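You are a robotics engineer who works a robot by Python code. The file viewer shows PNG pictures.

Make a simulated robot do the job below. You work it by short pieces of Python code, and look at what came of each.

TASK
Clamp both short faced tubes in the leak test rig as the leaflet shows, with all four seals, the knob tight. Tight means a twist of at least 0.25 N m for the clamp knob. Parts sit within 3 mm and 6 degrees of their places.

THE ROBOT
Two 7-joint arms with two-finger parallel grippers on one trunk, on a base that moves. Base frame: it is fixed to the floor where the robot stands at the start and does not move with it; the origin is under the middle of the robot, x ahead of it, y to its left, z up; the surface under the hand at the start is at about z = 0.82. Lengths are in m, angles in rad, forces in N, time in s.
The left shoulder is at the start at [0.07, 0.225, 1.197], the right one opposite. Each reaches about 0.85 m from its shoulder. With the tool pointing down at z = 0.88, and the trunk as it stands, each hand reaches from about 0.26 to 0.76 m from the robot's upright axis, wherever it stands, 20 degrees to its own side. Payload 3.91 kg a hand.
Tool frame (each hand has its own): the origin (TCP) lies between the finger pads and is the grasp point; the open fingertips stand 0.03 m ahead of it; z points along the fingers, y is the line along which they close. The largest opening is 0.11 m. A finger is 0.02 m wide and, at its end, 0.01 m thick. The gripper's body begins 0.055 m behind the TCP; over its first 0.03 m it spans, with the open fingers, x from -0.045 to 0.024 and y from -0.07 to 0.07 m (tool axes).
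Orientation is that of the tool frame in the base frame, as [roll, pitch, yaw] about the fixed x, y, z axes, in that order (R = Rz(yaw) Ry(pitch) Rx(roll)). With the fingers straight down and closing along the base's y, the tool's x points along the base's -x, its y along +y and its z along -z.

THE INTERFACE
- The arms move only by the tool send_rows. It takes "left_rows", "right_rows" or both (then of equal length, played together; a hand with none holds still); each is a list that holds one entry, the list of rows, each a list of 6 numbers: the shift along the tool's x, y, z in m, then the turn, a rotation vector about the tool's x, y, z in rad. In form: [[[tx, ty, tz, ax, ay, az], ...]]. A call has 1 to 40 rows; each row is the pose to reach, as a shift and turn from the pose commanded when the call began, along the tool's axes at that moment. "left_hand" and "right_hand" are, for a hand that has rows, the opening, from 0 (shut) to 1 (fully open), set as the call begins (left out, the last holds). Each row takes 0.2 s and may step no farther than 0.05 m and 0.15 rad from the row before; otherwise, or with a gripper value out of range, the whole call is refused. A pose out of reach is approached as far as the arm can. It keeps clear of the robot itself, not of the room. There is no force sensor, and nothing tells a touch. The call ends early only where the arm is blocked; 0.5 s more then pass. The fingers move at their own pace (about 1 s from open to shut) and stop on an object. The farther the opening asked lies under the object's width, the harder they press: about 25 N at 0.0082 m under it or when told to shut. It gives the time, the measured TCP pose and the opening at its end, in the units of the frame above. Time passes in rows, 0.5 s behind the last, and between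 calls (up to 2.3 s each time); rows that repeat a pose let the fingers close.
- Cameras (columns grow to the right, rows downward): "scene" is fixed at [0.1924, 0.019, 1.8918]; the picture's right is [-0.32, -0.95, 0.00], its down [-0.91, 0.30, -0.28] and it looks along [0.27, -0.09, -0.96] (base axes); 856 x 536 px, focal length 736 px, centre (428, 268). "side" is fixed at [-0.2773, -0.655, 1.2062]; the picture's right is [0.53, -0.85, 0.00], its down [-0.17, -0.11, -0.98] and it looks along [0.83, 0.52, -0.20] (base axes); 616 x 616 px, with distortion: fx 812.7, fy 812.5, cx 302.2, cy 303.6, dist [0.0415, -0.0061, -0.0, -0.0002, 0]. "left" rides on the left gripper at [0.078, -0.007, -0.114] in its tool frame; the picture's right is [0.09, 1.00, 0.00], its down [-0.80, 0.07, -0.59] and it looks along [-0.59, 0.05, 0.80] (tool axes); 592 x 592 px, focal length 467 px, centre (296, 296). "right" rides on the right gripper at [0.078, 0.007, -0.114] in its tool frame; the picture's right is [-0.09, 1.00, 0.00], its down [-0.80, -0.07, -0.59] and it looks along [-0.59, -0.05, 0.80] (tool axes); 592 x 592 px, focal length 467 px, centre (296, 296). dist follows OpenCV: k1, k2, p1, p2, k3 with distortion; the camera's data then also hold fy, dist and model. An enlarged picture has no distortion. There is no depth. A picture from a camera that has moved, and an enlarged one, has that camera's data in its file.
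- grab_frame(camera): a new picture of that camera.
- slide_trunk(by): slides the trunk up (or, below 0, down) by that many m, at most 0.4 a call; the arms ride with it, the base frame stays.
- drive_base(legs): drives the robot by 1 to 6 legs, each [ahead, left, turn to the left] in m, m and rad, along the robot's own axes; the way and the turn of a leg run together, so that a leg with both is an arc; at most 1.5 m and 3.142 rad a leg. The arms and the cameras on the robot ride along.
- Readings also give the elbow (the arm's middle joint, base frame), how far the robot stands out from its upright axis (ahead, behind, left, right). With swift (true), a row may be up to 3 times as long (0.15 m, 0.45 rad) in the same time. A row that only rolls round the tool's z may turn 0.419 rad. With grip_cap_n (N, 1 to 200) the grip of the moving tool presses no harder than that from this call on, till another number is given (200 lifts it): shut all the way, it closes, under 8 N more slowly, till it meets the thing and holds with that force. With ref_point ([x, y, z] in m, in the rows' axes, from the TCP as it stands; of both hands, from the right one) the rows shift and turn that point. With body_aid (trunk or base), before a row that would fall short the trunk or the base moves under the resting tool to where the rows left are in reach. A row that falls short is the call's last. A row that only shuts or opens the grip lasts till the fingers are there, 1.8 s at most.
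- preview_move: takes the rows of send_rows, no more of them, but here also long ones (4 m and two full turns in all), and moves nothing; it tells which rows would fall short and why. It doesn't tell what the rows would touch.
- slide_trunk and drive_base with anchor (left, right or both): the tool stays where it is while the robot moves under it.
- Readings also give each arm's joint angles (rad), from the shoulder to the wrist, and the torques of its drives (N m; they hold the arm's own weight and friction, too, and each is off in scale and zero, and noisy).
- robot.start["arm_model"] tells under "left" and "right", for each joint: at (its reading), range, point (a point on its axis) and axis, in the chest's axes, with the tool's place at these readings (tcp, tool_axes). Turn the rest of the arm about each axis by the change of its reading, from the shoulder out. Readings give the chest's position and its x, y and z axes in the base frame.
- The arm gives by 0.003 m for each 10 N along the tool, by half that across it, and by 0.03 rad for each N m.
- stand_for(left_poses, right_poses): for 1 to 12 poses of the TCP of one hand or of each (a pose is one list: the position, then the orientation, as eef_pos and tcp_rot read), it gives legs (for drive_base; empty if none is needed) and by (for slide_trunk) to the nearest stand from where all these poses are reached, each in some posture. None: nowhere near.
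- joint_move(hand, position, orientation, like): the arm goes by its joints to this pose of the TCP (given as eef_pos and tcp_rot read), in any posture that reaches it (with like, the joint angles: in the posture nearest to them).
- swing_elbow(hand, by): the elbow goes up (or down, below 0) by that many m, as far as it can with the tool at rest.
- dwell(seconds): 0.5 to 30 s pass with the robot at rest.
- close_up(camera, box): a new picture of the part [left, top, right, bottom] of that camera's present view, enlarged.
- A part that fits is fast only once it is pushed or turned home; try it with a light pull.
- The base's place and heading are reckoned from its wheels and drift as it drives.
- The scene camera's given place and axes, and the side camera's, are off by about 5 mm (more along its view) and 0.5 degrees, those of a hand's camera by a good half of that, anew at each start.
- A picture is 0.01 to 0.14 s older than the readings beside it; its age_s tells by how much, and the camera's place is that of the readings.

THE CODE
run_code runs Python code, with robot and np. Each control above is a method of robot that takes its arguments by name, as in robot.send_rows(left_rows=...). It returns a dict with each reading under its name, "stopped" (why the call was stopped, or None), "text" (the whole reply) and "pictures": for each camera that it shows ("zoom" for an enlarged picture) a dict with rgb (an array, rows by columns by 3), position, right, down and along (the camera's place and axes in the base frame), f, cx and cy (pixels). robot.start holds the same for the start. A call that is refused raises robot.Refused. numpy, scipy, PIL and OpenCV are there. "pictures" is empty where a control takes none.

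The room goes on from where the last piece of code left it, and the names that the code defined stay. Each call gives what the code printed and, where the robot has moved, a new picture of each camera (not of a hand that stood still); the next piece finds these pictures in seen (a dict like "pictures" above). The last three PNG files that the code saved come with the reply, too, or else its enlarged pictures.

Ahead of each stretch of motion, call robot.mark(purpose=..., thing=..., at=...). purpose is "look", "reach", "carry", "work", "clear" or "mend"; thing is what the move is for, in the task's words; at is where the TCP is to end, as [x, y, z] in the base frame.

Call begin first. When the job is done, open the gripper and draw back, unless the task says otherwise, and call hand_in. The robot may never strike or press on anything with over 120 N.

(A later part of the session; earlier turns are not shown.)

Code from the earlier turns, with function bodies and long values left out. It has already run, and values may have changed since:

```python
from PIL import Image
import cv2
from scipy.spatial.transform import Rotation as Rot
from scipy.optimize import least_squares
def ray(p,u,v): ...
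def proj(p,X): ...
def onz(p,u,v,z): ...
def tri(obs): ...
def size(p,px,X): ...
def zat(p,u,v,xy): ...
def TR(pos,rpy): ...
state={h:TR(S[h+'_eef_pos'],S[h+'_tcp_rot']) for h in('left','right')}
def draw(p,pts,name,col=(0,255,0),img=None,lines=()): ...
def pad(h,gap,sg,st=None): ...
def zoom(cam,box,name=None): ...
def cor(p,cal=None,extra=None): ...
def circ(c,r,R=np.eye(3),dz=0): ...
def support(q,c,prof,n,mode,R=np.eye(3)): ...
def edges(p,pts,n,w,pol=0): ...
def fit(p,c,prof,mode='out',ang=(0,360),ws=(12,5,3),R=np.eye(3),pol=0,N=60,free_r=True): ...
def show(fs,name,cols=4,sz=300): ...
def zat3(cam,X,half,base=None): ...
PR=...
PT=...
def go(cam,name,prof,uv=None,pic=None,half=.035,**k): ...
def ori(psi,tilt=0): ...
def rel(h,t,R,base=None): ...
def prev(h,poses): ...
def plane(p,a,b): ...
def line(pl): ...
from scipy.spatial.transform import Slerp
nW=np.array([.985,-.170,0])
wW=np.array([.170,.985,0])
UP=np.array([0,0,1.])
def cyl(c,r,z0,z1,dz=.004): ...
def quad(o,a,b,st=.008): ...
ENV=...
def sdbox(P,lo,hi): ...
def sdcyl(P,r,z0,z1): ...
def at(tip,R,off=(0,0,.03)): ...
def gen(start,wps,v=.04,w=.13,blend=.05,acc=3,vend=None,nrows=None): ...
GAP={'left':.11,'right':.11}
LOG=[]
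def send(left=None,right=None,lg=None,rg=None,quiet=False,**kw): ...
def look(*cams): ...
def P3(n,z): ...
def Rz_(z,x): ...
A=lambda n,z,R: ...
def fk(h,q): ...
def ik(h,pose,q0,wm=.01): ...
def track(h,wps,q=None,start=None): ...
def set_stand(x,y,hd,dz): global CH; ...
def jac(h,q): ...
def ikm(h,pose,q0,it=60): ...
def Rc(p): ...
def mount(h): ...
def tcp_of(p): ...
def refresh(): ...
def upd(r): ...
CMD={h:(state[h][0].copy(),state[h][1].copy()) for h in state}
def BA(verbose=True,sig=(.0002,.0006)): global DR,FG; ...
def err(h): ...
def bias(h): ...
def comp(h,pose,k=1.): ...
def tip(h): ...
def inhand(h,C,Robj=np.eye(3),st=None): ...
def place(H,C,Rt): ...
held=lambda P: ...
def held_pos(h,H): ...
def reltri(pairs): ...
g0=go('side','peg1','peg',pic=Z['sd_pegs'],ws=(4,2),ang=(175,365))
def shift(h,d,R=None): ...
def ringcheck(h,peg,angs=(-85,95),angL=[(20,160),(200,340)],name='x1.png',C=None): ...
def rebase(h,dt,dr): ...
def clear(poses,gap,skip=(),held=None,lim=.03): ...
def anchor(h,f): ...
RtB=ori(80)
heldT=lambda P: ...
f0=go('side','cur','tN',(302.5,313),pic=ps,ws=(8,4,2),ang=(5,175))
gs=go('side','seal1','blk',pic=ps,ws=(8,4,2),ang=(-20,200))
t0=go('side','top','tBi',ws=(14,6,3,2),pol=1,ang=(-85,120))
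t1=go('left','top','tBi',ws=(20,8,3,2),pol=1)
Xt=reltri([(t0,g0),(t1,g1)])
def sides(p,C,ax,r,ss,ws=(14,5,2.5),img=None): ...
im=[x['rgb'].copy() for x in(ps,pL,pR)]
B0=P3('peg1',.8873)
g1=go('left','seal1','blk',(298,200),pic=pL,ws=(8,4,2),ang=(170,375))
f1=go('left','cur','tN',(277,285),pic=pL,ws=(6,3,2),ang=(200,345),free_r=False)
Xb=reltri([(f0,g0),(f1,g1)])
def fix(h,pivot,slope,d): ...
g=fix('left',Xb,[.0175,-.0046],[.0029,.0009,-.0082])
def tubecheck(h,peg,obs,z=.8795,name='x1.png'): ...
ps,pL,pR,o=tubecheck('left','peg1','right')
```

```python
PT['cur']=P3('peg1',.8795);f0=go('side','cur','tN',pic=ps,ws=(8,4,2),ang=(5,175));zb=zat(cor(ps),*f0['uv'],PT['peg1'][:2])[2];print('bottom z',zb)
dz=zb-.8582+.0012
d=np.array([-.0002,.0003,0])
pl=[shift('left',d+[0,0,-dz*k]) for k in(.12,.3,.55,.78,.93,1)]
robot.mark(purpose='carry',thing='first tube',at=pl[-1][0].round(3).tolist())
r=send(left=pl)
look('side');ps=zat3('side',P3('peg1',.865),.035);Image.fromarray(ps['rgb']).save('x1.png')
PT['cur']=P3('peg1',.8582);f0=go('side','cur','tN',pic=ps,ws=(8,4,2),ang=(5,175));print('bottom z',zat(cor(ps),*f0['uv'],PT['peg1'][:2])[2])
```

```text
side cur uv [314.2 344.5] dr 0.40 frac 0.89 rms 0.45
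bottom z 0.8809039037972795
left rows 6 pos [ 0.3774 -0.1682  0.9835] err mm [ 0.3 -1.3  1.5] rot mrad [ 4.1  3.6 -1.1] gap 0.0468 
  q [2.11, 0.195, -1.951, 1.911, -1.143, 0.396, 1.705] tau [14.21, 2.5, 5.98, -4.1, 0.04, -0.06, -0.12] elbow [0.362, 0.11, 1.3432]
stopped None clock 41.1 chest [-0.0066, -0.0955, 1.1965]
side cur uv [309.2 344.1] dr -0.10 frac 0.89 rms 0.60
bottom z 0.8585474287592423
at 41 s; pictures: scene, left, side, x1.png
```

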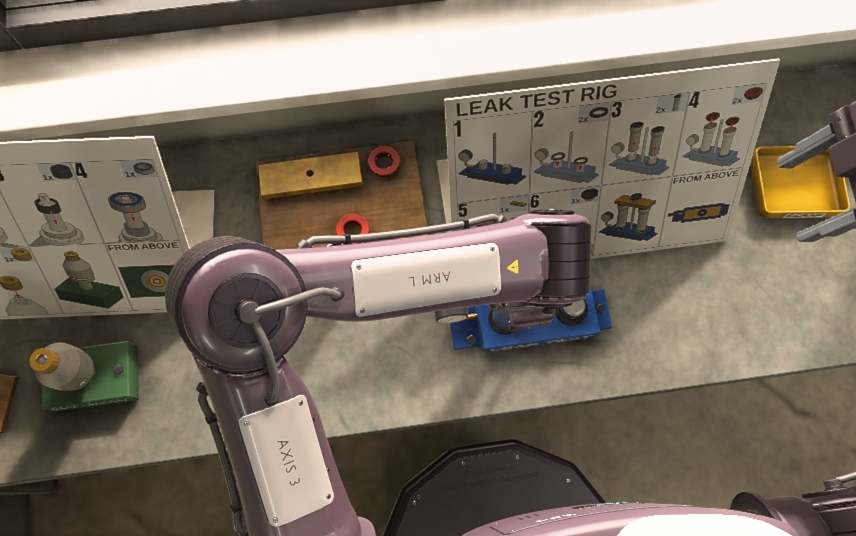

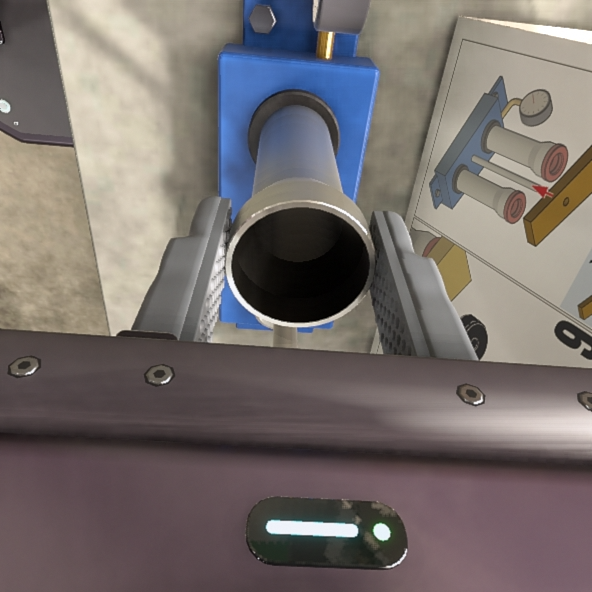

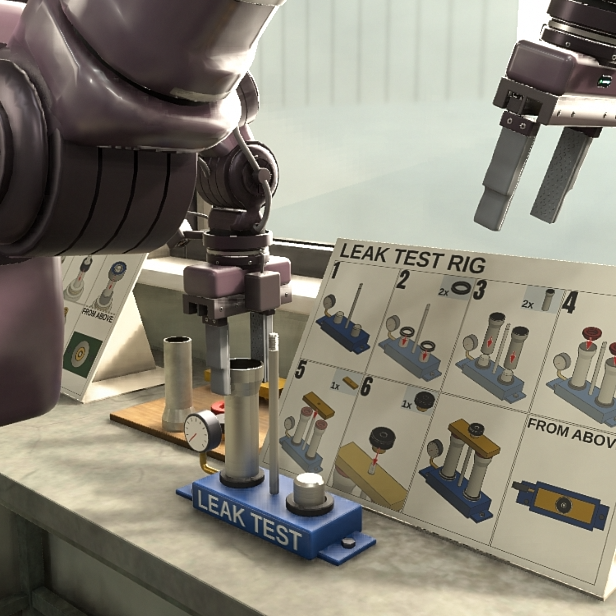

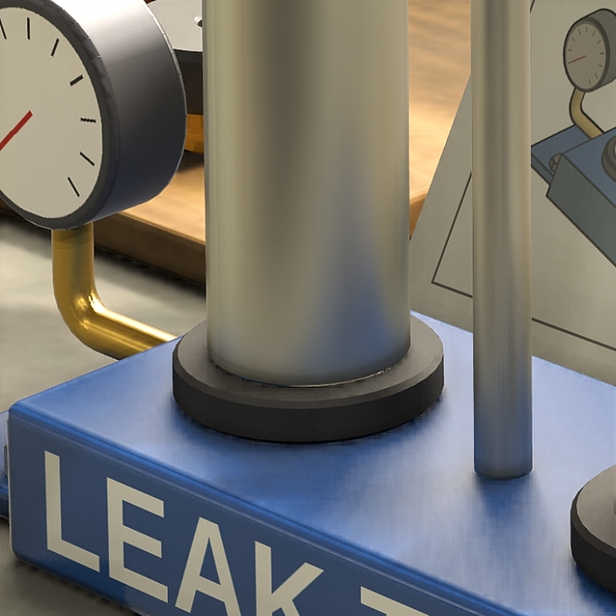

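```python
CH=(np.array([-.007,-.0945,1.196]),np.array(LOG[-1]['chest axes']).T)
qL=np.array(LOG[-1]['left_joint angles']);qR=np.array(LOG[-1]['right_joint angles'])
Ry=lambda d:Rot.from_rotvec([0,-np.radians(d),0]).as_matrix()
def handover(n,w,z,el,lamL,lamR,hd=0):
    M=n*nW+w*wW+z*UP
    a=Rot.from_euler('z',hd,degrees=True).apply(-wW)*np.cos(np.radians(el))+UP*np.sin(np.radians(el))
    RL=Rz_(a,-UP)@Ry(lamL);RR=Rz_(-a,-UP)@Ry(lamR)
    return at(M-a*(.06-.03),RL),at(M+a*(.06-.022),RR),M,a
res=[]
for n in(.38,.44,.50):
  for w in(-.14,-.09,-.04):
    for z in(1.12,1.2):
      for el,lamL in((0,0),(12,0),(12,-12),(25,-25)):
        pL_,pR_,_,_=handover(n,w,z,el,lamL,12)
        a=ikm('left',pL_,qL);b=ikm('right',pR_,qR);res.append((min(a[1],b[1]),n,w,z,el,lamL,round(a[1],2),a[2],round(b[1],2),b[2],a[0].round(2),b[0].round(2)))
res.sort(key=lambda x:-x[0])
for x in res[:10]: print(x[1:])
print([x[1:10] for x in res if x[5]==0][:6])
```

```text
(0.44, -0.14, 1.12, 25, -25, np.float64(0.45), np.int64(4), np.float64(0.44), np.int64(4), array([ 1.52,  1.11, -1.81,  2.07,  0.13,  0.61,  1.39]), array([-0.69,  1.95,  0.54,  2.07,  0.14,  0.85,  1.56]))
(0.44, -0.14, 1.2, 12, 0, np.float64(0.42), np.int64(4), np.float64(0.45), np.int64(1), array([ 1.52,  1.11, -1.73,  2.09,  0.34,  0.61,  1.57]), array([-0.7 ,  1.92,  0.55,  2.06,  0.45,  0.86,  1.8 ]))
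(0.44, -0.09, 1.2, 25, -25, np.float64(0.41), np.int64(4), np.float64(0.44), np.int64(4), array([ 1.7 ,  1.27, -1.75,  2.11,  0.07,  0.73,  1.58]), array([-0.7 ,  2.04,  0.78,  2.07,  0.14,  0.76,  1.8 ]))
(0.44, -0.14, 1.2, 25, -25, np.float64(0.41), np.int64(4), np.float64(0.46), np.int64(4), array([ 1.65,  1.14, -1.7 ,  2.11,  0.07,  0.6 ,  1.57]), array([-0.63,  1.9 ,  0.74,  2.05,  0.03,  0.9 ,  1.72]))
(0.44, -0.14, 1.2, 12, -12, np.float64(0.4), np.int64(4), np.float64(0.45), np.int64(1), array([ 1.66,  1.14, -1.69,  2.11,  0.06,  0.6 ,  1.59]), array([-0.7 ,  1.92,  0.55,  2.06,  0.45,  0.86,  1.8 ]))
(0.44, -0.09, 1.2, 12, 0, np.float64(0.42), np.int64(4), np.float64(0.38), np.int64(1), array([ 1.56,  1.24, -1.79,  2.09,  0.38,  0.74,  1.61]), array([-0.77,  2.07,  0.59,  2.08,  0.54,  0.7 ,  1.83]))
(0.44, -0.09, 1.2, 12, -12, np.float64(0.41), np.int64(4), np.float64(0.38), np.int64(1), array([ 1.71,  1.28, -1.75,  2.11,  0.07,  0.74,  1.59]), array([-0.77,  2.07,  0.59,  2.08,  0.54,  0.7 ,  1.83]))
(0.44, -0.09, 1.12, 25, -25, np.float64(0.45), np.int64(4), np.float64(0.38), np.int64(1), array([ 1.57,  1.24, -1.86,  2.07,  0.13,  0.74,  1.39]), array([-0.77,  2.1 ,  0.59,  2.09,  0.27,  0.7 ,  1.64]))
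(0.44, -0.04, 1.2, 25, -25, np.float64(0.43), np.int64(4), np.float64(0.38), np.int64(2), array([ 1.76,  1.39, -1.82,  2.08,  0.07,  0.88,  1.58]), array([-0.76,  2.18,  0.84,  2.07,  0.21,  0.63,  1.86]))
(0.5, -0.14, 1.2, 25, -25, np.float64(0.63), np.int64(4), np.float64(0.36), np.int64(1), array([ 1.6 ,  1.01, -1.65,  1.88,  0.05,  0.69,  1.58]), array([-0.79,  2.08,  0.79,  1.82,  0.22,  0.95,  1.81]))
[(0.44, -0.14, 1.2, 12, 0, np.float64(0.42), np.int64(4), np.float64(0.45), np.int64(1)), (0.44, -0.09, 1.2, 12, 0, np.float64(0.42), np.int64(4), np.float64(0.38), np.int64(1)), (0.44, -0.04, 1.2, 12, 0, np.float64(0.45), np.int64(4), np.float64(0.32), np.int64(1)), (0.44, -0.14, 1.12, 12, 0, np.float64(0.5), np.int64(4), np.float64(0.32), np.int64(1)), (0.44, -0.14, 1.2, 0, 0, np.float64(0.4), np.int64(4), np.float64(0.29), np.int64(1)), (0.5, -0.14, 1.2, 12, 0, np.float64(0.65), np.int64(4), np.float64(0.27), np.int64(1))]
at 41 s; pictures: none, as the robot has not moved
```

```python
ENV['tube1']=np.r_[cyl(PT['peg1'],.018,.858,.95),cyl(PT['peg1'],.0234,.95,.9785)]
robot.mark(purpose='clear',thing='first tube',at=(CMD['left'][0]+[0,0,.06]).round(3).tolist())
r=send(left=[shift('left',[0,0,.0008])],lg=.06,quiet=True);print(GAP)
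c0=CMD['left']
wps=[(c0[0]+[0,0,.07],c0[1]),A('tubeA',1.015,RtB),A('tubeA',.962,RtB)]
pl=gen(c0,wps,v=.045,blend=.04,vend=3)
c=clear(pl,.06,lim=.04);print(len(pl),c)
assert min(v[0] for v in c.values())>.005 and GAP['left']>.056
robot.mark(purpose='reach',thing='second tube (flare down)',at=A('tubeA',.915,RtB)[0].round(3).tolist())
r=send(left=pl)
f=go('left','tubeA','tAi',ws=(18,6,3,2),pol=1);s0=anchor('left',f);b=s0[0]-CMD['left'][0];print(b*1e3)
look('scene','side');PT['tube1']=P3('peg1',.9785)
f2=go('side','tube1','tBi',ws=(14,6,3,2),pol=1);print((f2['C']-PT['tube1'])*1e3)
show([f,f2],'x1.png',2,500)
```

```text
{'left': 0.0598, 'right': 0.0747}
11 {'rod': (0.0331, 'box'), 'tubeA': (0.0169, 'tip'), 'tube1': (0.006, 'tip')}
left rows 11 pos [0.5112 0.0296 0.9926] err mm [ 1.4 -1.9  0.6] rot mrad [-0.6  3.5 -3.7] gap 0.0598 
  q [2.231, 0.656, -2.272, 1.799, -1.197, 0.435, 1.044] tau [14.97, -2.52, 6.47, -3.84, -0.1, 0.13, -0.04] elbow [0.3289, 0.2483, 1.3357]
stopped None clock 45.2 chest [-0.0074, -0.0926, 1.1961]
left tubeA uv [305.8 286.6] dr -0.06 frac 1.00 rms 0.21
[ 0.181  -2.651   1.2229]
side tube1 uv [308.2 312.8] dr -0.20 frac 1.00 rms 0.16
[-0.0949 -0.1503 -0.8057]
at 45 s; pictures: scene, left, side, x1.png
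```

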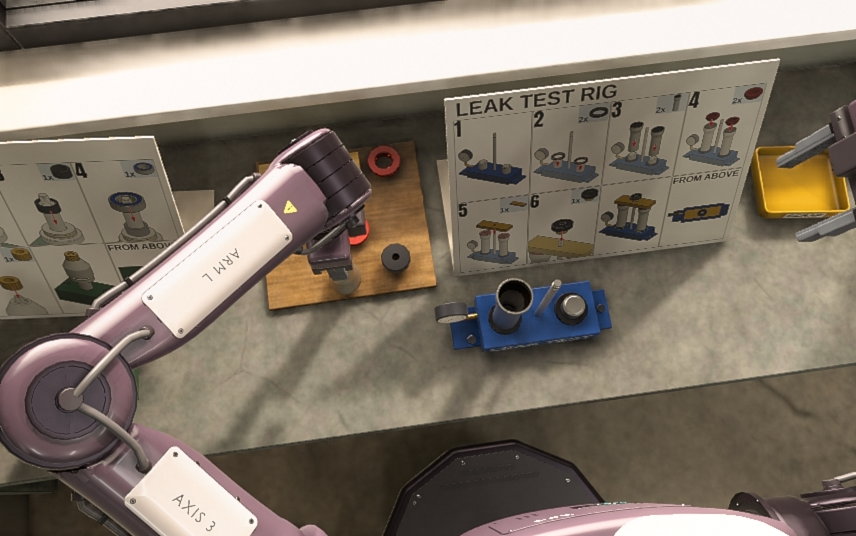

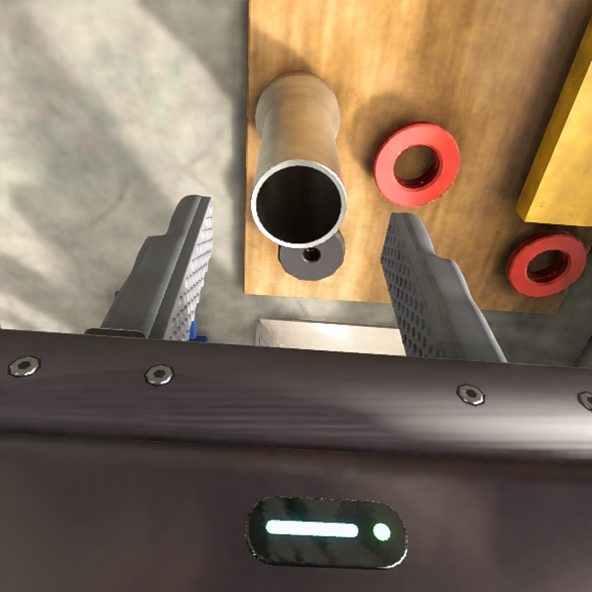

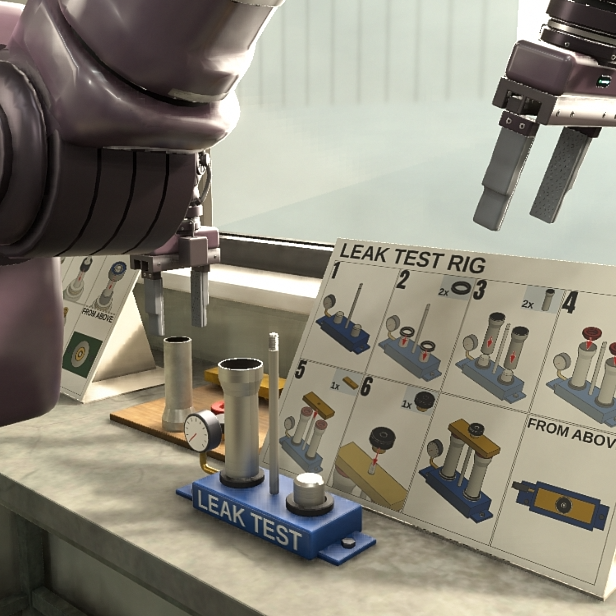

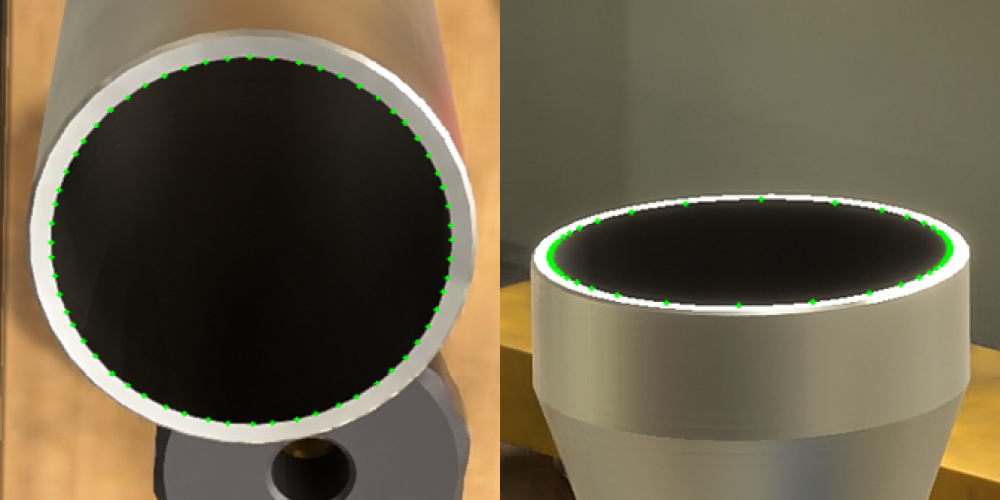

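```python
g=at(P3('tubeA',.912)+[0,.002,0],RtB)
r=send(left=gen(CMD['left'],[g],v=.025,acc=2),lg=.05)
f=go('left','tubeA','tAi',ws=(18,6,3,2),pol=1);s0=anchor('left',f);print('actual-cmd',(s0[0]-CMD['left'][0])*1e3)
HL=inhand('left',PT['tubeA'],st=s0);print(HL[0])
assert abs(HL[0][1])<.002 and abs(HL[0][0])<.004 and f['frac']>.4
r=send(left=[CMD['left']],lg=0)
ENV.pop('tubeA')
pLh,pRh,M,a=handover(.44,-.12,1.19,10,0,12)
pLh=at(M-a*(.06-.038),pLh[1])
pre=(pRh[0]+a*.045,pRh[1])
c0=CMD['left']
wl=[(c0[0]+[0,0,.07],c0[1]),(np.array([.47,.0,1.13]),Slerp([0,1],Rot.from_matrix([c0[1],pLh[1]]))(.55).as_matrix()),pLh]
pl=gen(c0,wl,v=.042,w=.12,blend=.06,vend=4)
pr=gen(CMD['right'],[pre],v=.042,w=.12,nrows=len(pl))
heldA=lambda P:sdcyl(P,.0234,-.008,.112)
print(len(pl),len(pr),clear(pl,.036,held=heldA,lim=.08),clear(pr,.075,lim=.08));print(pLh[0],pRh[0],M)
r=robot.preview_move(left_rows=[[rel('left',*p) for p in pl]],right_rows=[[rel('right',*p) for p in pr]]);print(r['text'])
```

```text
left rows 4 pos [0.5076 0.0352 0.9401] err mm [-2.1  1.7 -1.9] rot mrad [ 0.3  2.5 -3.4] gap 0.0499 
  q [2.089, 0.682, -2.255, 1.791, -1.154, 0.314, 1.038] tau [16.05, -2.23, 6.7, -3.29, -0.03, 0.22, -0.07] elbow [0.3436, 0.2495, 1.3072]
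stopped None clock 46.5 chest [-0.0072, -0.0941, 1.196]
left tubeA uv [287.6 278. ] dr 0.07 frac 1.00 rms 0.18
actual-cmd [-1.2402 -0.0601 -0.6636]
[-0.0017  0.0015 -0.0085]
left rows 1 pos [0.5097 0.0326 0.9419] err mm [-0.1 -0.9 -0.1] rot mrad [-1.   5.2 -6.4] gap 0.0353 
  q [2.089, 0.679, -2.255, 1.785, -1.155, 0.319, 1.035] tau [15.42, -1.97, 6.11, -3.47, -0.16, -0.05, -0.13] elbow [0.3413, 0.2526, 1.3072]
stopped None clock 47.5 chest [-0.0074, -0.0943, 1.196]
19 19 {} {}
[ 0.4217 -0.1425  1.181 ] [ 0.4015 -0.2594  1.1956] [ 0.413 -0.193  1.19 ]
every row is in reach
at 48 s; pictures: scene, left, side, 223_zoom.png
```

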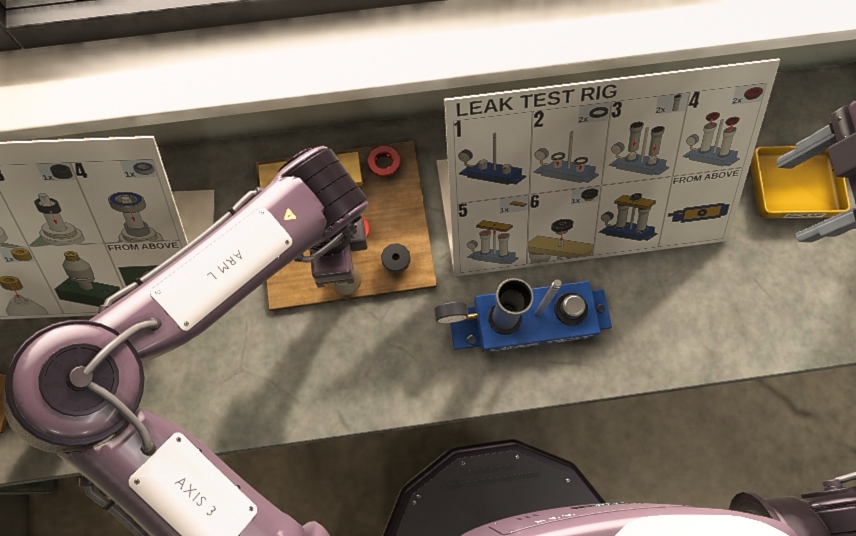

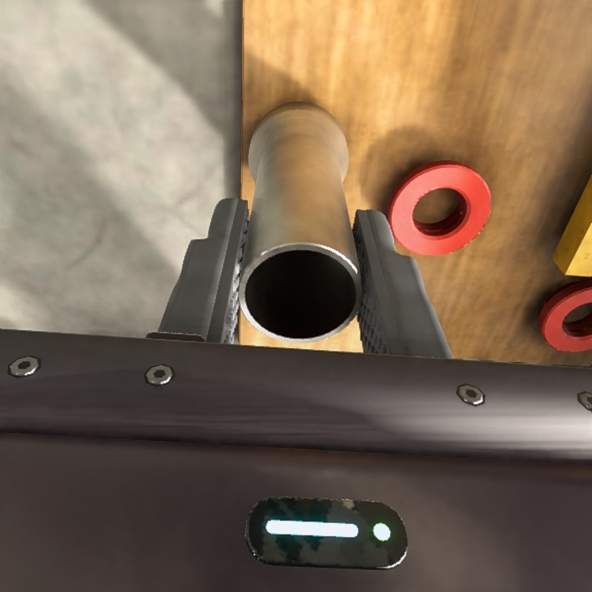

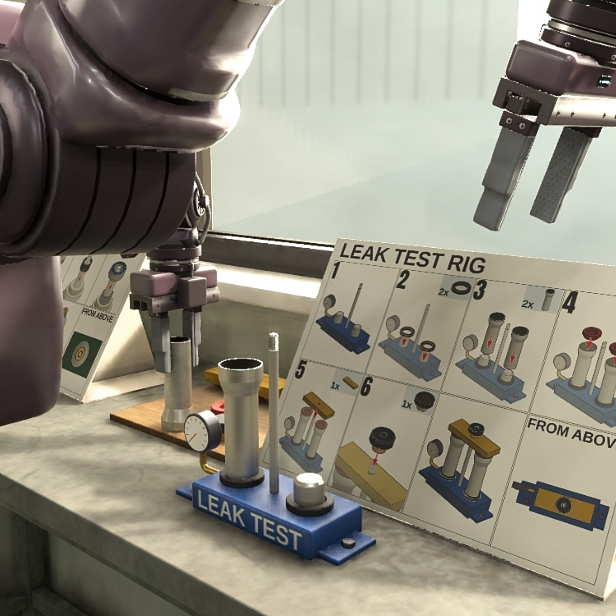

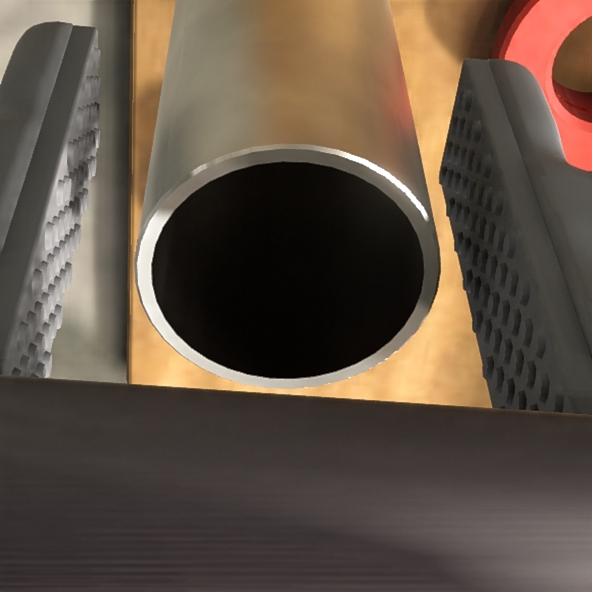

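```python
dm=[]
for (tl,Rl),(tr,Rr) in zip(pl,pr):
    E=tl+cyl([0,0],.0234,.08,.112)@Rl.T;P=(E-tr)@Rr
    dm.append(sdbox(P,[-.045,-.07,-.3],[.11,.07,.03]).min())
print(np.round(dm,3))
assert min(dm)>.012
robot.mark(purpose='carry',thing='second tube, to turn it flare up by a hand-over',at=pLh[0].round(3).tolist())
r=send(left=pl,right=pr,rg=.066)
```

```text
[0.529 0.51  0.483 0.455 0.428 0.401 0.375 0.346 0.316 0.287 0.255 0.22  0.181 0.143 0.108 0.075 0.048 0.027 0.018]
left rows 19 pos [ 0.4222 -0.1443  1.1809] err mm [ 0.5 -1.8 -0.1] rot mrad [ 2.1  1.7 -2.7] gap 0.0353 
  q [1.587, 1.152, -1.799, 2.105, 0.326, 0.632, 1.569] tau [13.3, 0.23, 8.69, 0.89, 2.17, 0.15, -0.11] elbow [0.2828, 0.3524, 1.1939]
right rows 19 pos [ 0.3934 -0.3027  1.2032] err mm [-0.6  0.4 -0.2] rot mrad [1.3 2.  0.4] gap 0.0662 
  q [-0.817, 1.778, 0.702, 2.056, 0.328, 0.937, 1.731] tau [9.74, 6.1, 8.06, 0.44, 1.49, -0.13, -0.23] elbow [0.0309, -0.6261, 1.2372]
stopped None clock 51.9 chest [-0.0072, -0.094, 1.1959]
at 52 s; pictures: scene, right, left, side
```

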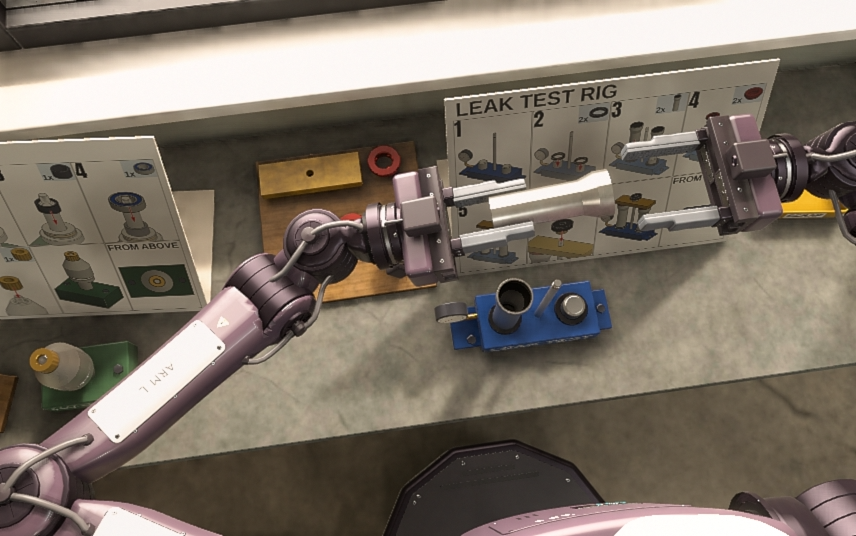

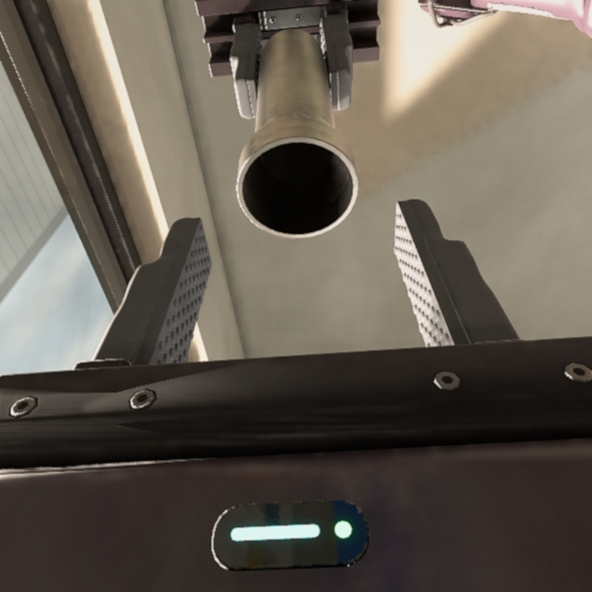

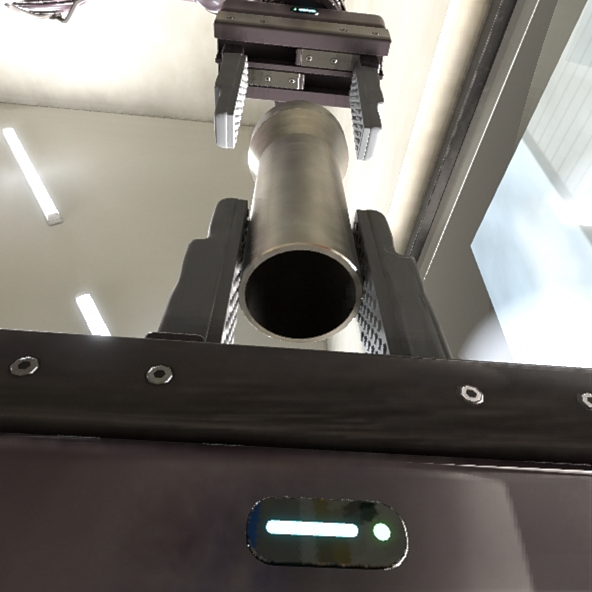

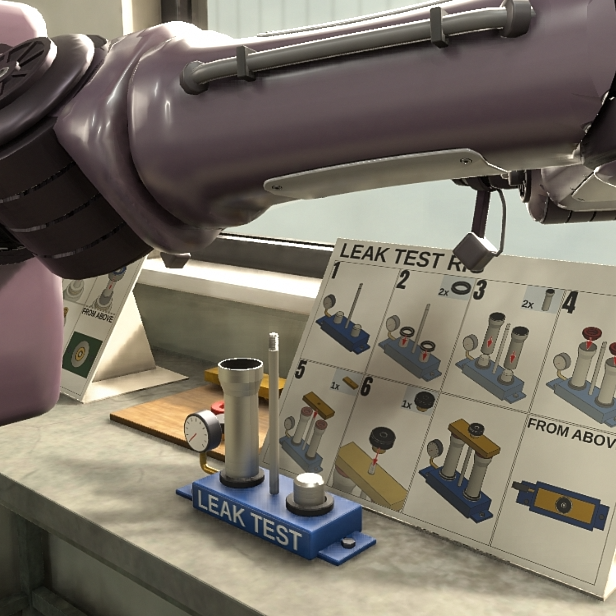

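```python
refresh();look('scene')
Rt=Rz_(a,-UP)
tl,Rl=CMD['left'];PT['cur']=tl+Rl@[-.0017,0,.1115]
PR['tBi']=[(.0214,0)]
def fit3(cam,name,prof,R=np.eye(3),pic=None,it=2,**k):
    "fit with depth from the known radius"
    p=pic or zat3(cam,PT[name],.038);q=cor(p);C=PT[name].copy();pr_=PR[prof];ws=k.pop('ws',(22,8,3,2))
    for i in range(it):
        f=fit(p,C,pr_,R=R,ws=ws if i==0 else (3,2),**k);C=q['position']+(f['C']-q['position'])*pr_[0][0]/(pr_[0][0]+f['dr'])
    f['name']=name;f['X']=C;print(cam,name,'X',C,'frac %.2f rms %.2f dr %.2f'%(f['frac'],f['rms'],f['dr']*1e3));return f
f=fit3('right','cur','tBi',R=Rt,pol=1)
tr,Rr=state['right'];loc=Rr.T@(f['X']-tr);print('flare in right tool',loc,'pred',Rr.T@(PT['cur']-tr))
want=pRh[1].T@(M+a*.06-pRh[0]);print('want',want)
ps=zat3('scene',M+a*.02,.05);im=ps['rgb'].copy()
sides(ps,PT['cur'],-a,.018,[.035,.05,.065,.075],img=im)
im2=draw(cor(ps),[],None,img=im,lines=[pad('right',.066,1),pad('right',.066,-1),circ(PT['cur'],.0234,Rt)])
Image.fromarray(im2).save('x2.png')
pR=zat3('right',PT['cur']-a*.05,.04);im=pR['rgb'].copy();sides(pR,f['X'],-a,.018,[.045,.06,.075],img=im);Image.fromarray(im).save('x3.png')
show([f],'x1.png',1,500)
```

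```text
right cur X [ 0.4024 -0.2516  1.1987] frac 1.00 rms 0.37 dr 0.00
flare in right tool [ 0.0063 -0.0002  0.0517] pred [ 0.0031 -0.0007  0.053 ]
want [-0.0046 -0.      0.0085]
scene u [ 0.94 -0.1   0.33] off [-0.71 -0.67 -0.59  0.86] dr [-0.12 -0.07 -0.05 -1.45] [1. 1. 0. 0.]
right u [-0.98  0.18  0.06] off [-0.21 -0.26 -0.16] dr [-0.13 -0.15  0.01]
at 52 s; pictures: x2.png, x3.png, x1.png
```

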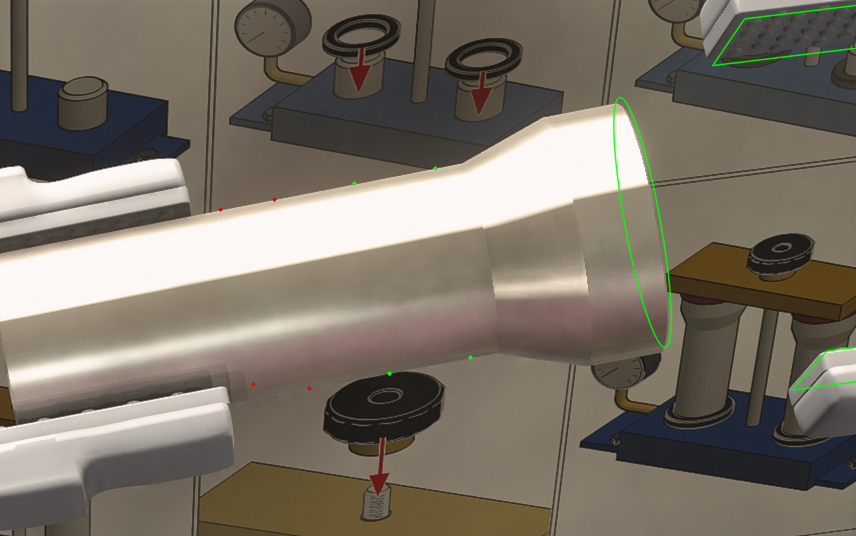

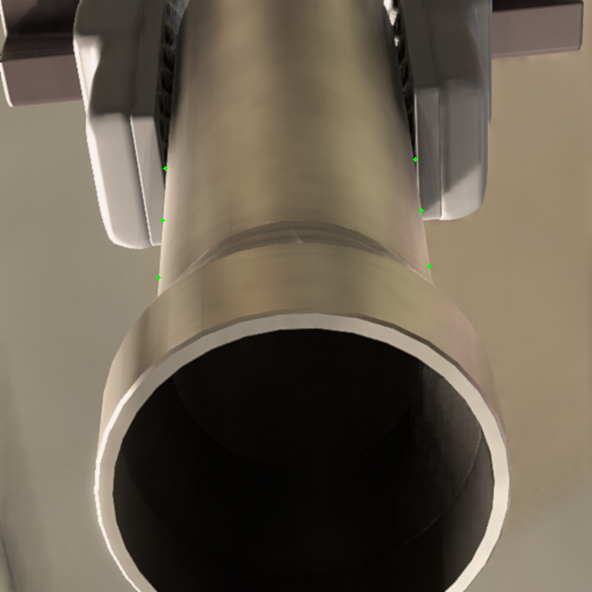

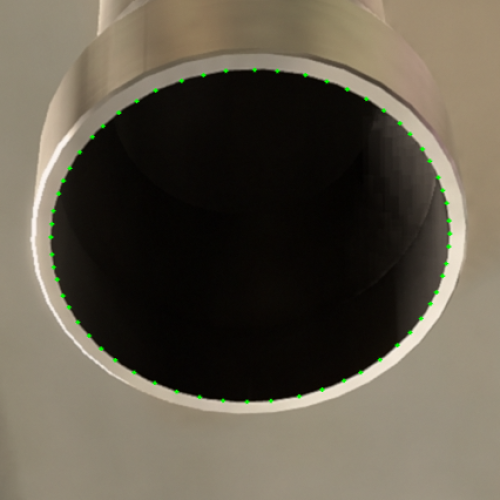

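```python
t0,R0_=CMD['right'];g=(t0+R0_@np.array([.0078,-.0002,.0437]),R0_)
robot.mark(purpose='reach',thing='second tube (its flare)',at=g[0].round(3).tolist())
r=send(right=gen(CMD['right'],[g],v=.02,acc=2),rg=.058)
PT['cur']=f['X'];f=fit3('right','cur','tBi',R=Rt,pol=1);tr,Rr=state['right'];loc=Rr.T@(f['X']-tr);print('flare in right tool',loc)
assert abs(loc[1])<.0015 and abs(loc[0])<.005 and .004<loc[2]<.013
r=send(right=[(CMD['right'][0]+CMD['right'][1]@[0,loc[1],0],CMD['right'][1])],rg=0)
r=send(right=[CMD['right']],quiet=True) if GAP['right']>.049 else r
print(GAP)
```

```text
right rows 4 pos [ 0.4008 -0.2598  1.1978] err mm [-0.9 -0.   0.7] rot mrad [-1.1  5.   2.7] gap 0.058 
  q [-0.881, 1.899, 0.721, 2.093, 0.405, 0.801, 1.733] tau [10.26, 5.75, 8.17, -0.07, 1.72, -0.24, -0.16] elbow [0.0607, -0.6166, 1.2536]
stopped None clock 53.3 chest [-0.0072, -0.0939, 1.1959]
right cur X [ 0.4038 -0.252   1.1992] frac 1.00 rms 0.34 dr 0.00
flare in right tool [-0.0012 -0.0016  0.0082]
Traceback (most recent call last):
  File "code57", line 6, in <module>
    assert abs(loc[1])<.0015 and abs(loc[0])<.005 and .004<loc[2]<.013
           ^^^^^^^^^^^^^^^^^^^^^^^^^^^^^^^^^^^^^^^^^^^^^^^^^^^^^^^^^^^
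AssertionError
at 53 s; pictures: scene, right, side, 242_zoom.png
```

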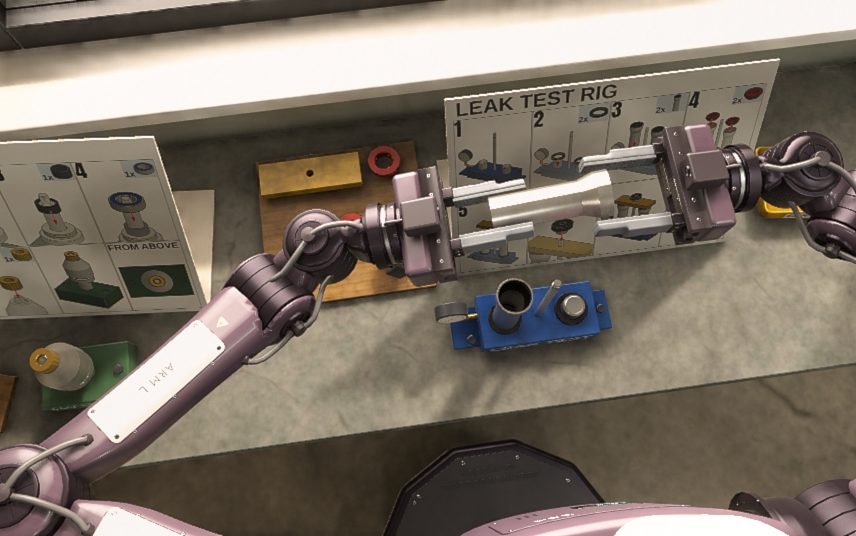

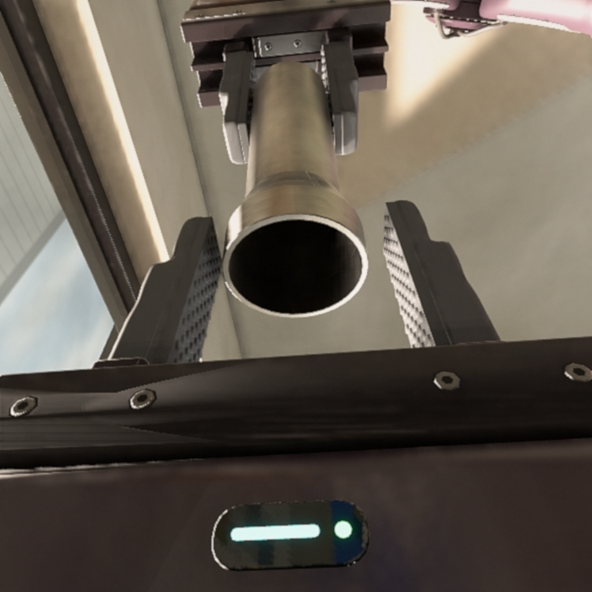

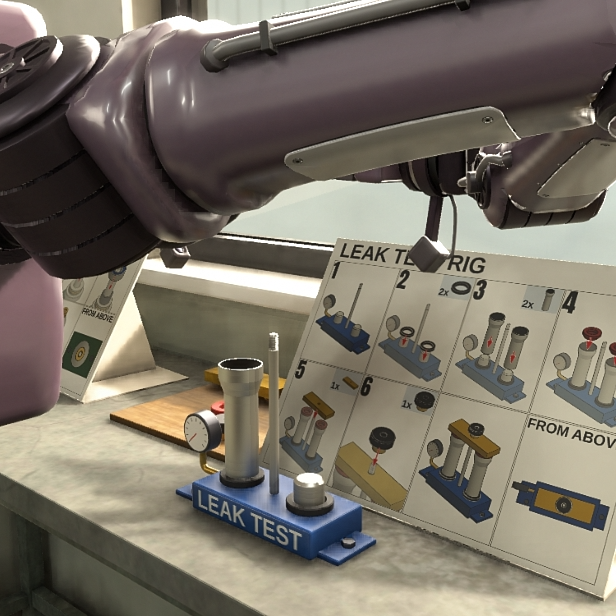

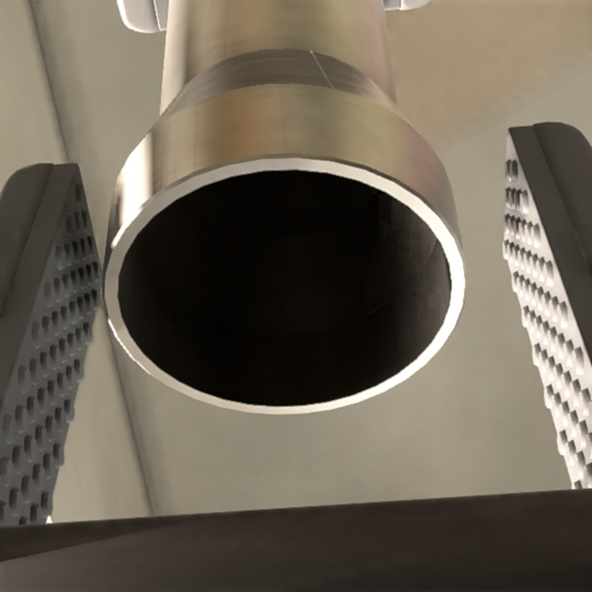

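```python
g=(CMD['right'][0]+CMD['right'][1]@[0,-.0014,0],CMD['right'][1])
r=send(right=[g]*5,rg=0)
print(GAP)
assert .043<GAP['right']<.049
robot.mark(purpose='clear',thing='second tube',at=(CMD['left'][0]-a*.06).round(3).tolist())
r=send(left=[CMD['left']],lg=.064,quiet=True);print(GAP)
f=fit3('right','cur','tBi',R=Rt,pol=1);tr,Rr=state['right'];loc=Rr.T@(f['X']-tr);print('flare in right tool',loc)
```

```text
right rows 5 pos [ 0.402  -0.2586  1.1962] err mm [-1.   1.4 -0.8] rot mrad [-2.4 -0.1 -0.2] gap 0.0461 
  q [-0.881, 1.901, 0.721, 2.089, 0.405, 0.799, 1.73] tau [11.05, 5.19, 8.34, 0.74, 1.81, -0.01, -0.14] elbow [0.0624, -0.618, 1.2559]
stopped None clock 54.6 chest [-0.0071, -0.0938, 1.1959]
{'left': 0.0353, 'right': 0.0461}
{'left': 0.0643, 'right': 0.0461}
right cur X [ 0.4014 -0.2539  1.1989] frac 0.23 rms 0.66 dr 0.11
flare in right tool [-0.0025  0.0003  0.005 ]
at 56 s; pictures: scene, right, left, side, 250_zoom.png
```

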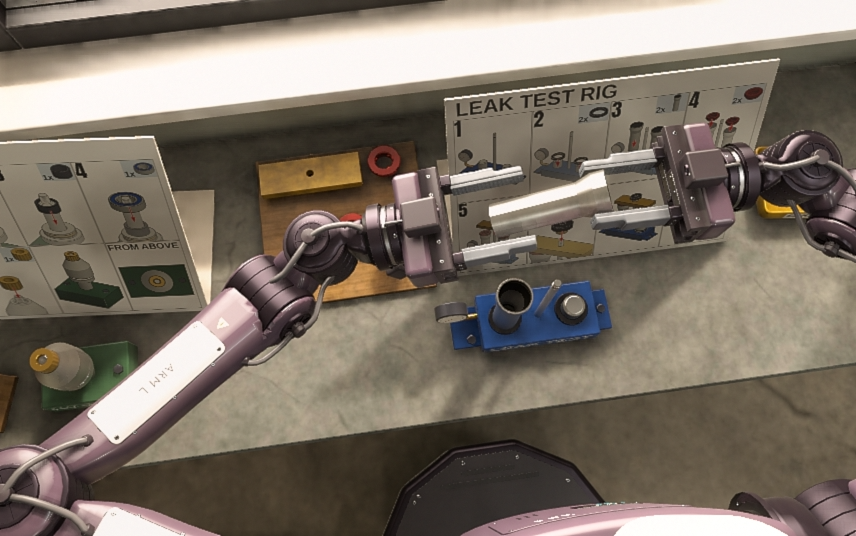

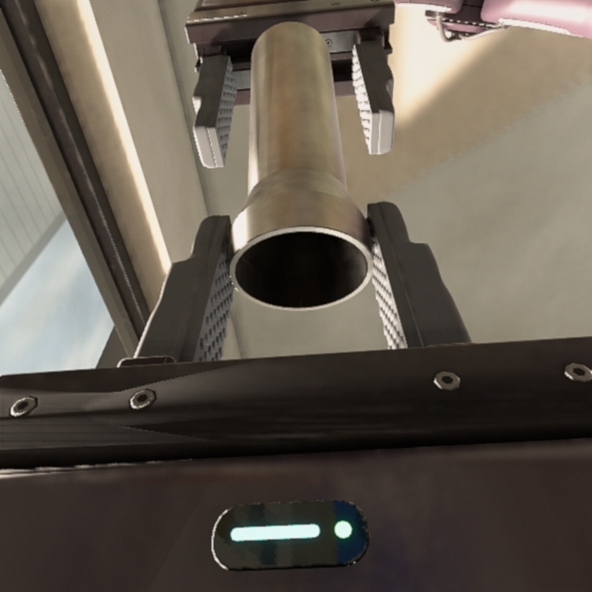

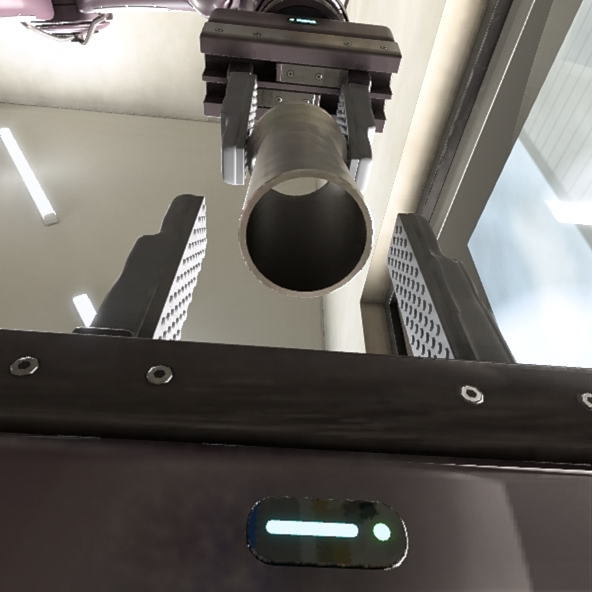

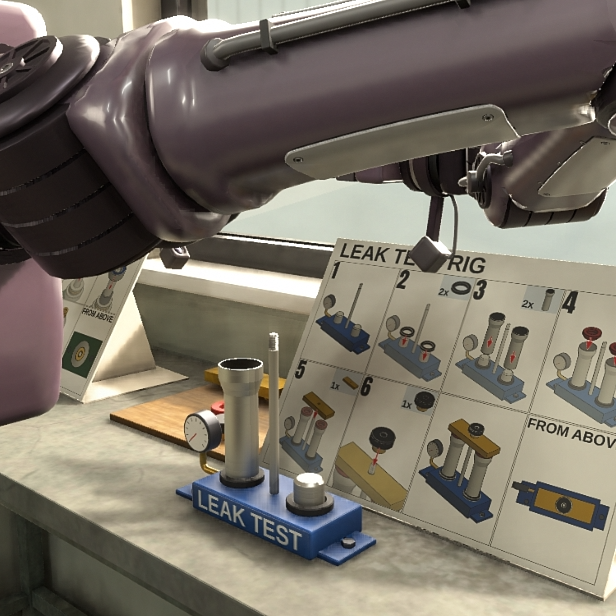

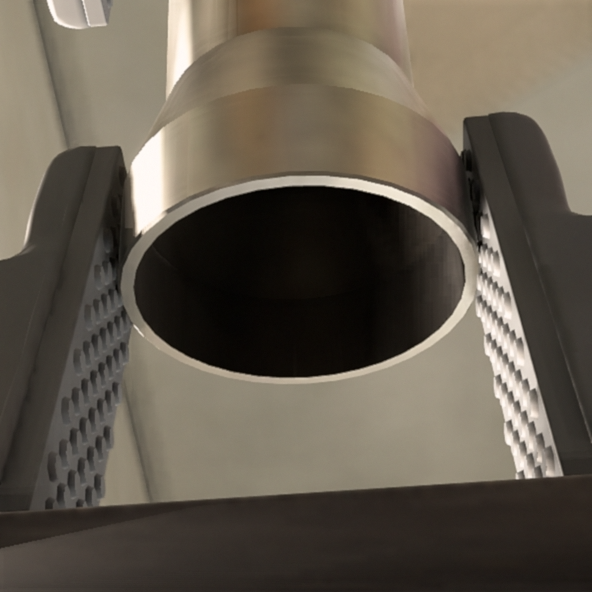

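```python
def fit5(cam,C,Rt,prof,pic=None,ws=(40,20,10,5,3,2),pol=1,ang=(0,360),mode='out'):
    "full pose of a circle of known radius"
    p=pic or zat3(cam,C,.038);q=cor(p);pr_=PR[prof] if isinstance(prof,str) else prof
    aa=np.radians(np.concatenate([np.linspace(a0,a1,max(6,int(90*(a1-a0)/360)),endpoint=False) for a0,a1 in np.reshape(ang,(-1,2))]));n=np.stack([np.cos(aa),np.sin(aa)],1)
    x=np.zeros(5)
    ps_=lambda x:(np.array(C)+x[:3],Rt@Rot.from_rotvec([x[3]*30,x[4]*30,0]).as_matrix())
    mdl=lambda x,n:support(q,ps_(x)[0],pr_,n,mode,ps_(x)[1])
    for w in ws:
        _,pts=mdl(x,n);e,ok=edges(p,pts,n,w,pol);d=(e*n).sum(1)
        x=least_squares(lambda x:np.r_[mdl(x,n[ok])[0]-d[ok],x*30],x,loss='cauchy',f_scale=max(.6,w/5),x_scale=1e-3).x
    res=mdl(x,n)[0]-d;ok&=abs(res)<1.5;X,Rn=ps_(x)
    print(cam,'X',X,'axis',Rn[:,2],'frac %.2f rms %.2f'%(ok.mean(),res[ok].std()))
    return dict(p=p,uv=proj(q,X),e=e[ok],X=X,R=Rn,out=mdl(x,n)[1],frac=ok.mean())
old=f['p'];refresh();tr,Rr=state['right']
Rg=Rr@Ry(-21)
fo=fit5('right',tr+Rr@[-.0025,0,.0085],Rg,'tBi',pic=old,ws=(12,8,5,3,2));fn=fit5('right',tr+Rr@[-.0025,0,.0085],Rg,'tBi',ws=(12,8,5,3,2))
for ff in(fo,fn):
    ax=Rr.T@ff['R'][:,2];print(Rr.T@(ff['X']-tr),ax,np.degrees(np.arctan2(ax[0],ax[2])))
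show([fo,fn],'x1.png',2,500)
```

```text
right X [ 0.4022 -0.25    1.1993] axis [ 0.1629  0.9297 -0.3304] frac 1.00 rms 0.16
right X [ 0.4022 -0.2501  1.1993] axis [ 0.1628  0.9296 -0.3307] frac 1.00 rms 0.16
[-0.0028  0.0002  0.0089] [ 0.3587 -0.0039  0.9334] 21.021099447864994
[-0.0027  0.0002  0.0089] [ 0.359  -0.0037  0.9333] 21.039839185912697
at 56 s; pictures: x1.png
```

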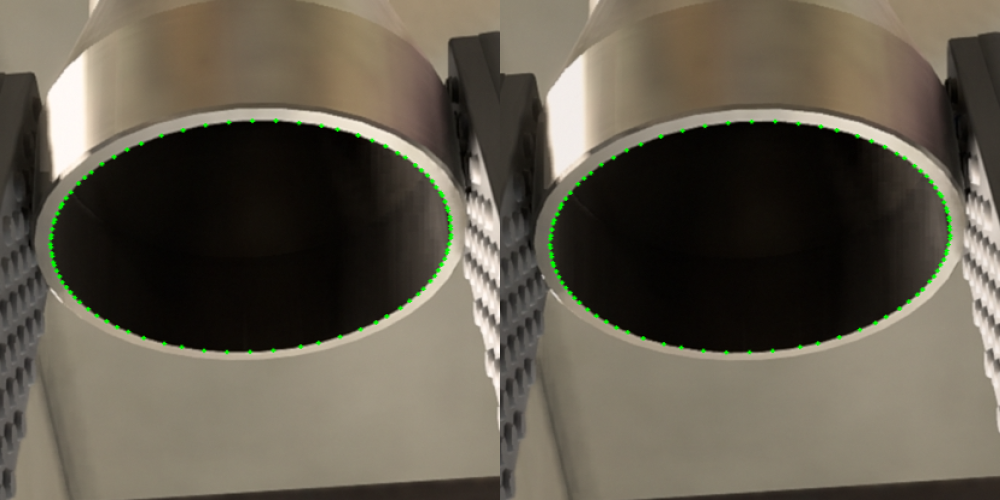

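```python
HR=(np.array([-.0027,.0002,.0089]),21.0)
Rp=ori(260,HR[1])
hov=place(HR,P3('peg2',.8795+.03+.12)-.002*wW,Rp)
c0=CMD['right'];mid=(np.array([.375,-.295,1.17]),Slerp([0,1],Rot.from_matrix([c0[1],Rp]))(.62).as_matrix())
pr=gen(c0,[mid,(hov[0]+[0,-.004,.045],Rp),hov],v=.035,w=.11,blend=.05,acc=4,vend=4)
cl=CMD['left'];Rr1=ori(80)
wl=[(cl[0]-a*.07,cl[1]),(np.array([.52,.0,1.10]),Slerp([0,1],Rot.from_matrix([cl[1],Rr1]))(.6).as_matrix()),A('red1',.95,Rr1),A('red1',.875,Rr1)]
pl=gen(cl,wl,v=.045,w=.14,blend=.05,nrows=len(pr));pr=gen(c0,[mid,(hov[0]+[0,-.004,.045],Rp),hov],v=.035,w=.11,blend=.05,acc=4,vend=4,nrows=len(pl))
heldR=lambda P:sdcyl((P-HR[0])@Ry(-HR[1]),.0234,0,.12)
print(len(pl),len(pr),clear(pl,.064,lim=.06),clear(pr,.047,held=heldR,lim=.06))
dm=[]
for (tl,Rl),(tr,Rr) in zip(pl,pr):
    E=tr+(cyl([0,0],.018,.06,.12)@Ry(-21).T+HR[0])@Rr.T;P=(E-tl)@Rl;A_=P.copy();A_[:,1]=abs(A_[:,1])
    dm.append(min(sdbox(P,[-.045,-.07,-.3],[.11,.07,-.055]).min(),sdbox(A_,[-.012,.032,-.055],[.012,.05,.03]).min()))
print(np.round(dm,3))
r=robot.preview_move(left_rows=[[rel('left',*p) for p in pl+pl[-1:]]],right_rows=[[rel('right',*p) for p in pr+[(hov[0]-[0,0,.052],Rp)]]]);print(r['text'])
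```

```text
18 18 {} {'rod': (0.0045, 'held'), 'tube1': (0.0432, 'held')}
[0.014 0.02  0.045 0.067 0.088 0.11  0.133 0.157 0.183 0.207 0.226 0.241 0.257 0.259 0.258 0.256 0.254 0.254]
every row is in reach
at 56 s; pictures: scene, side
```

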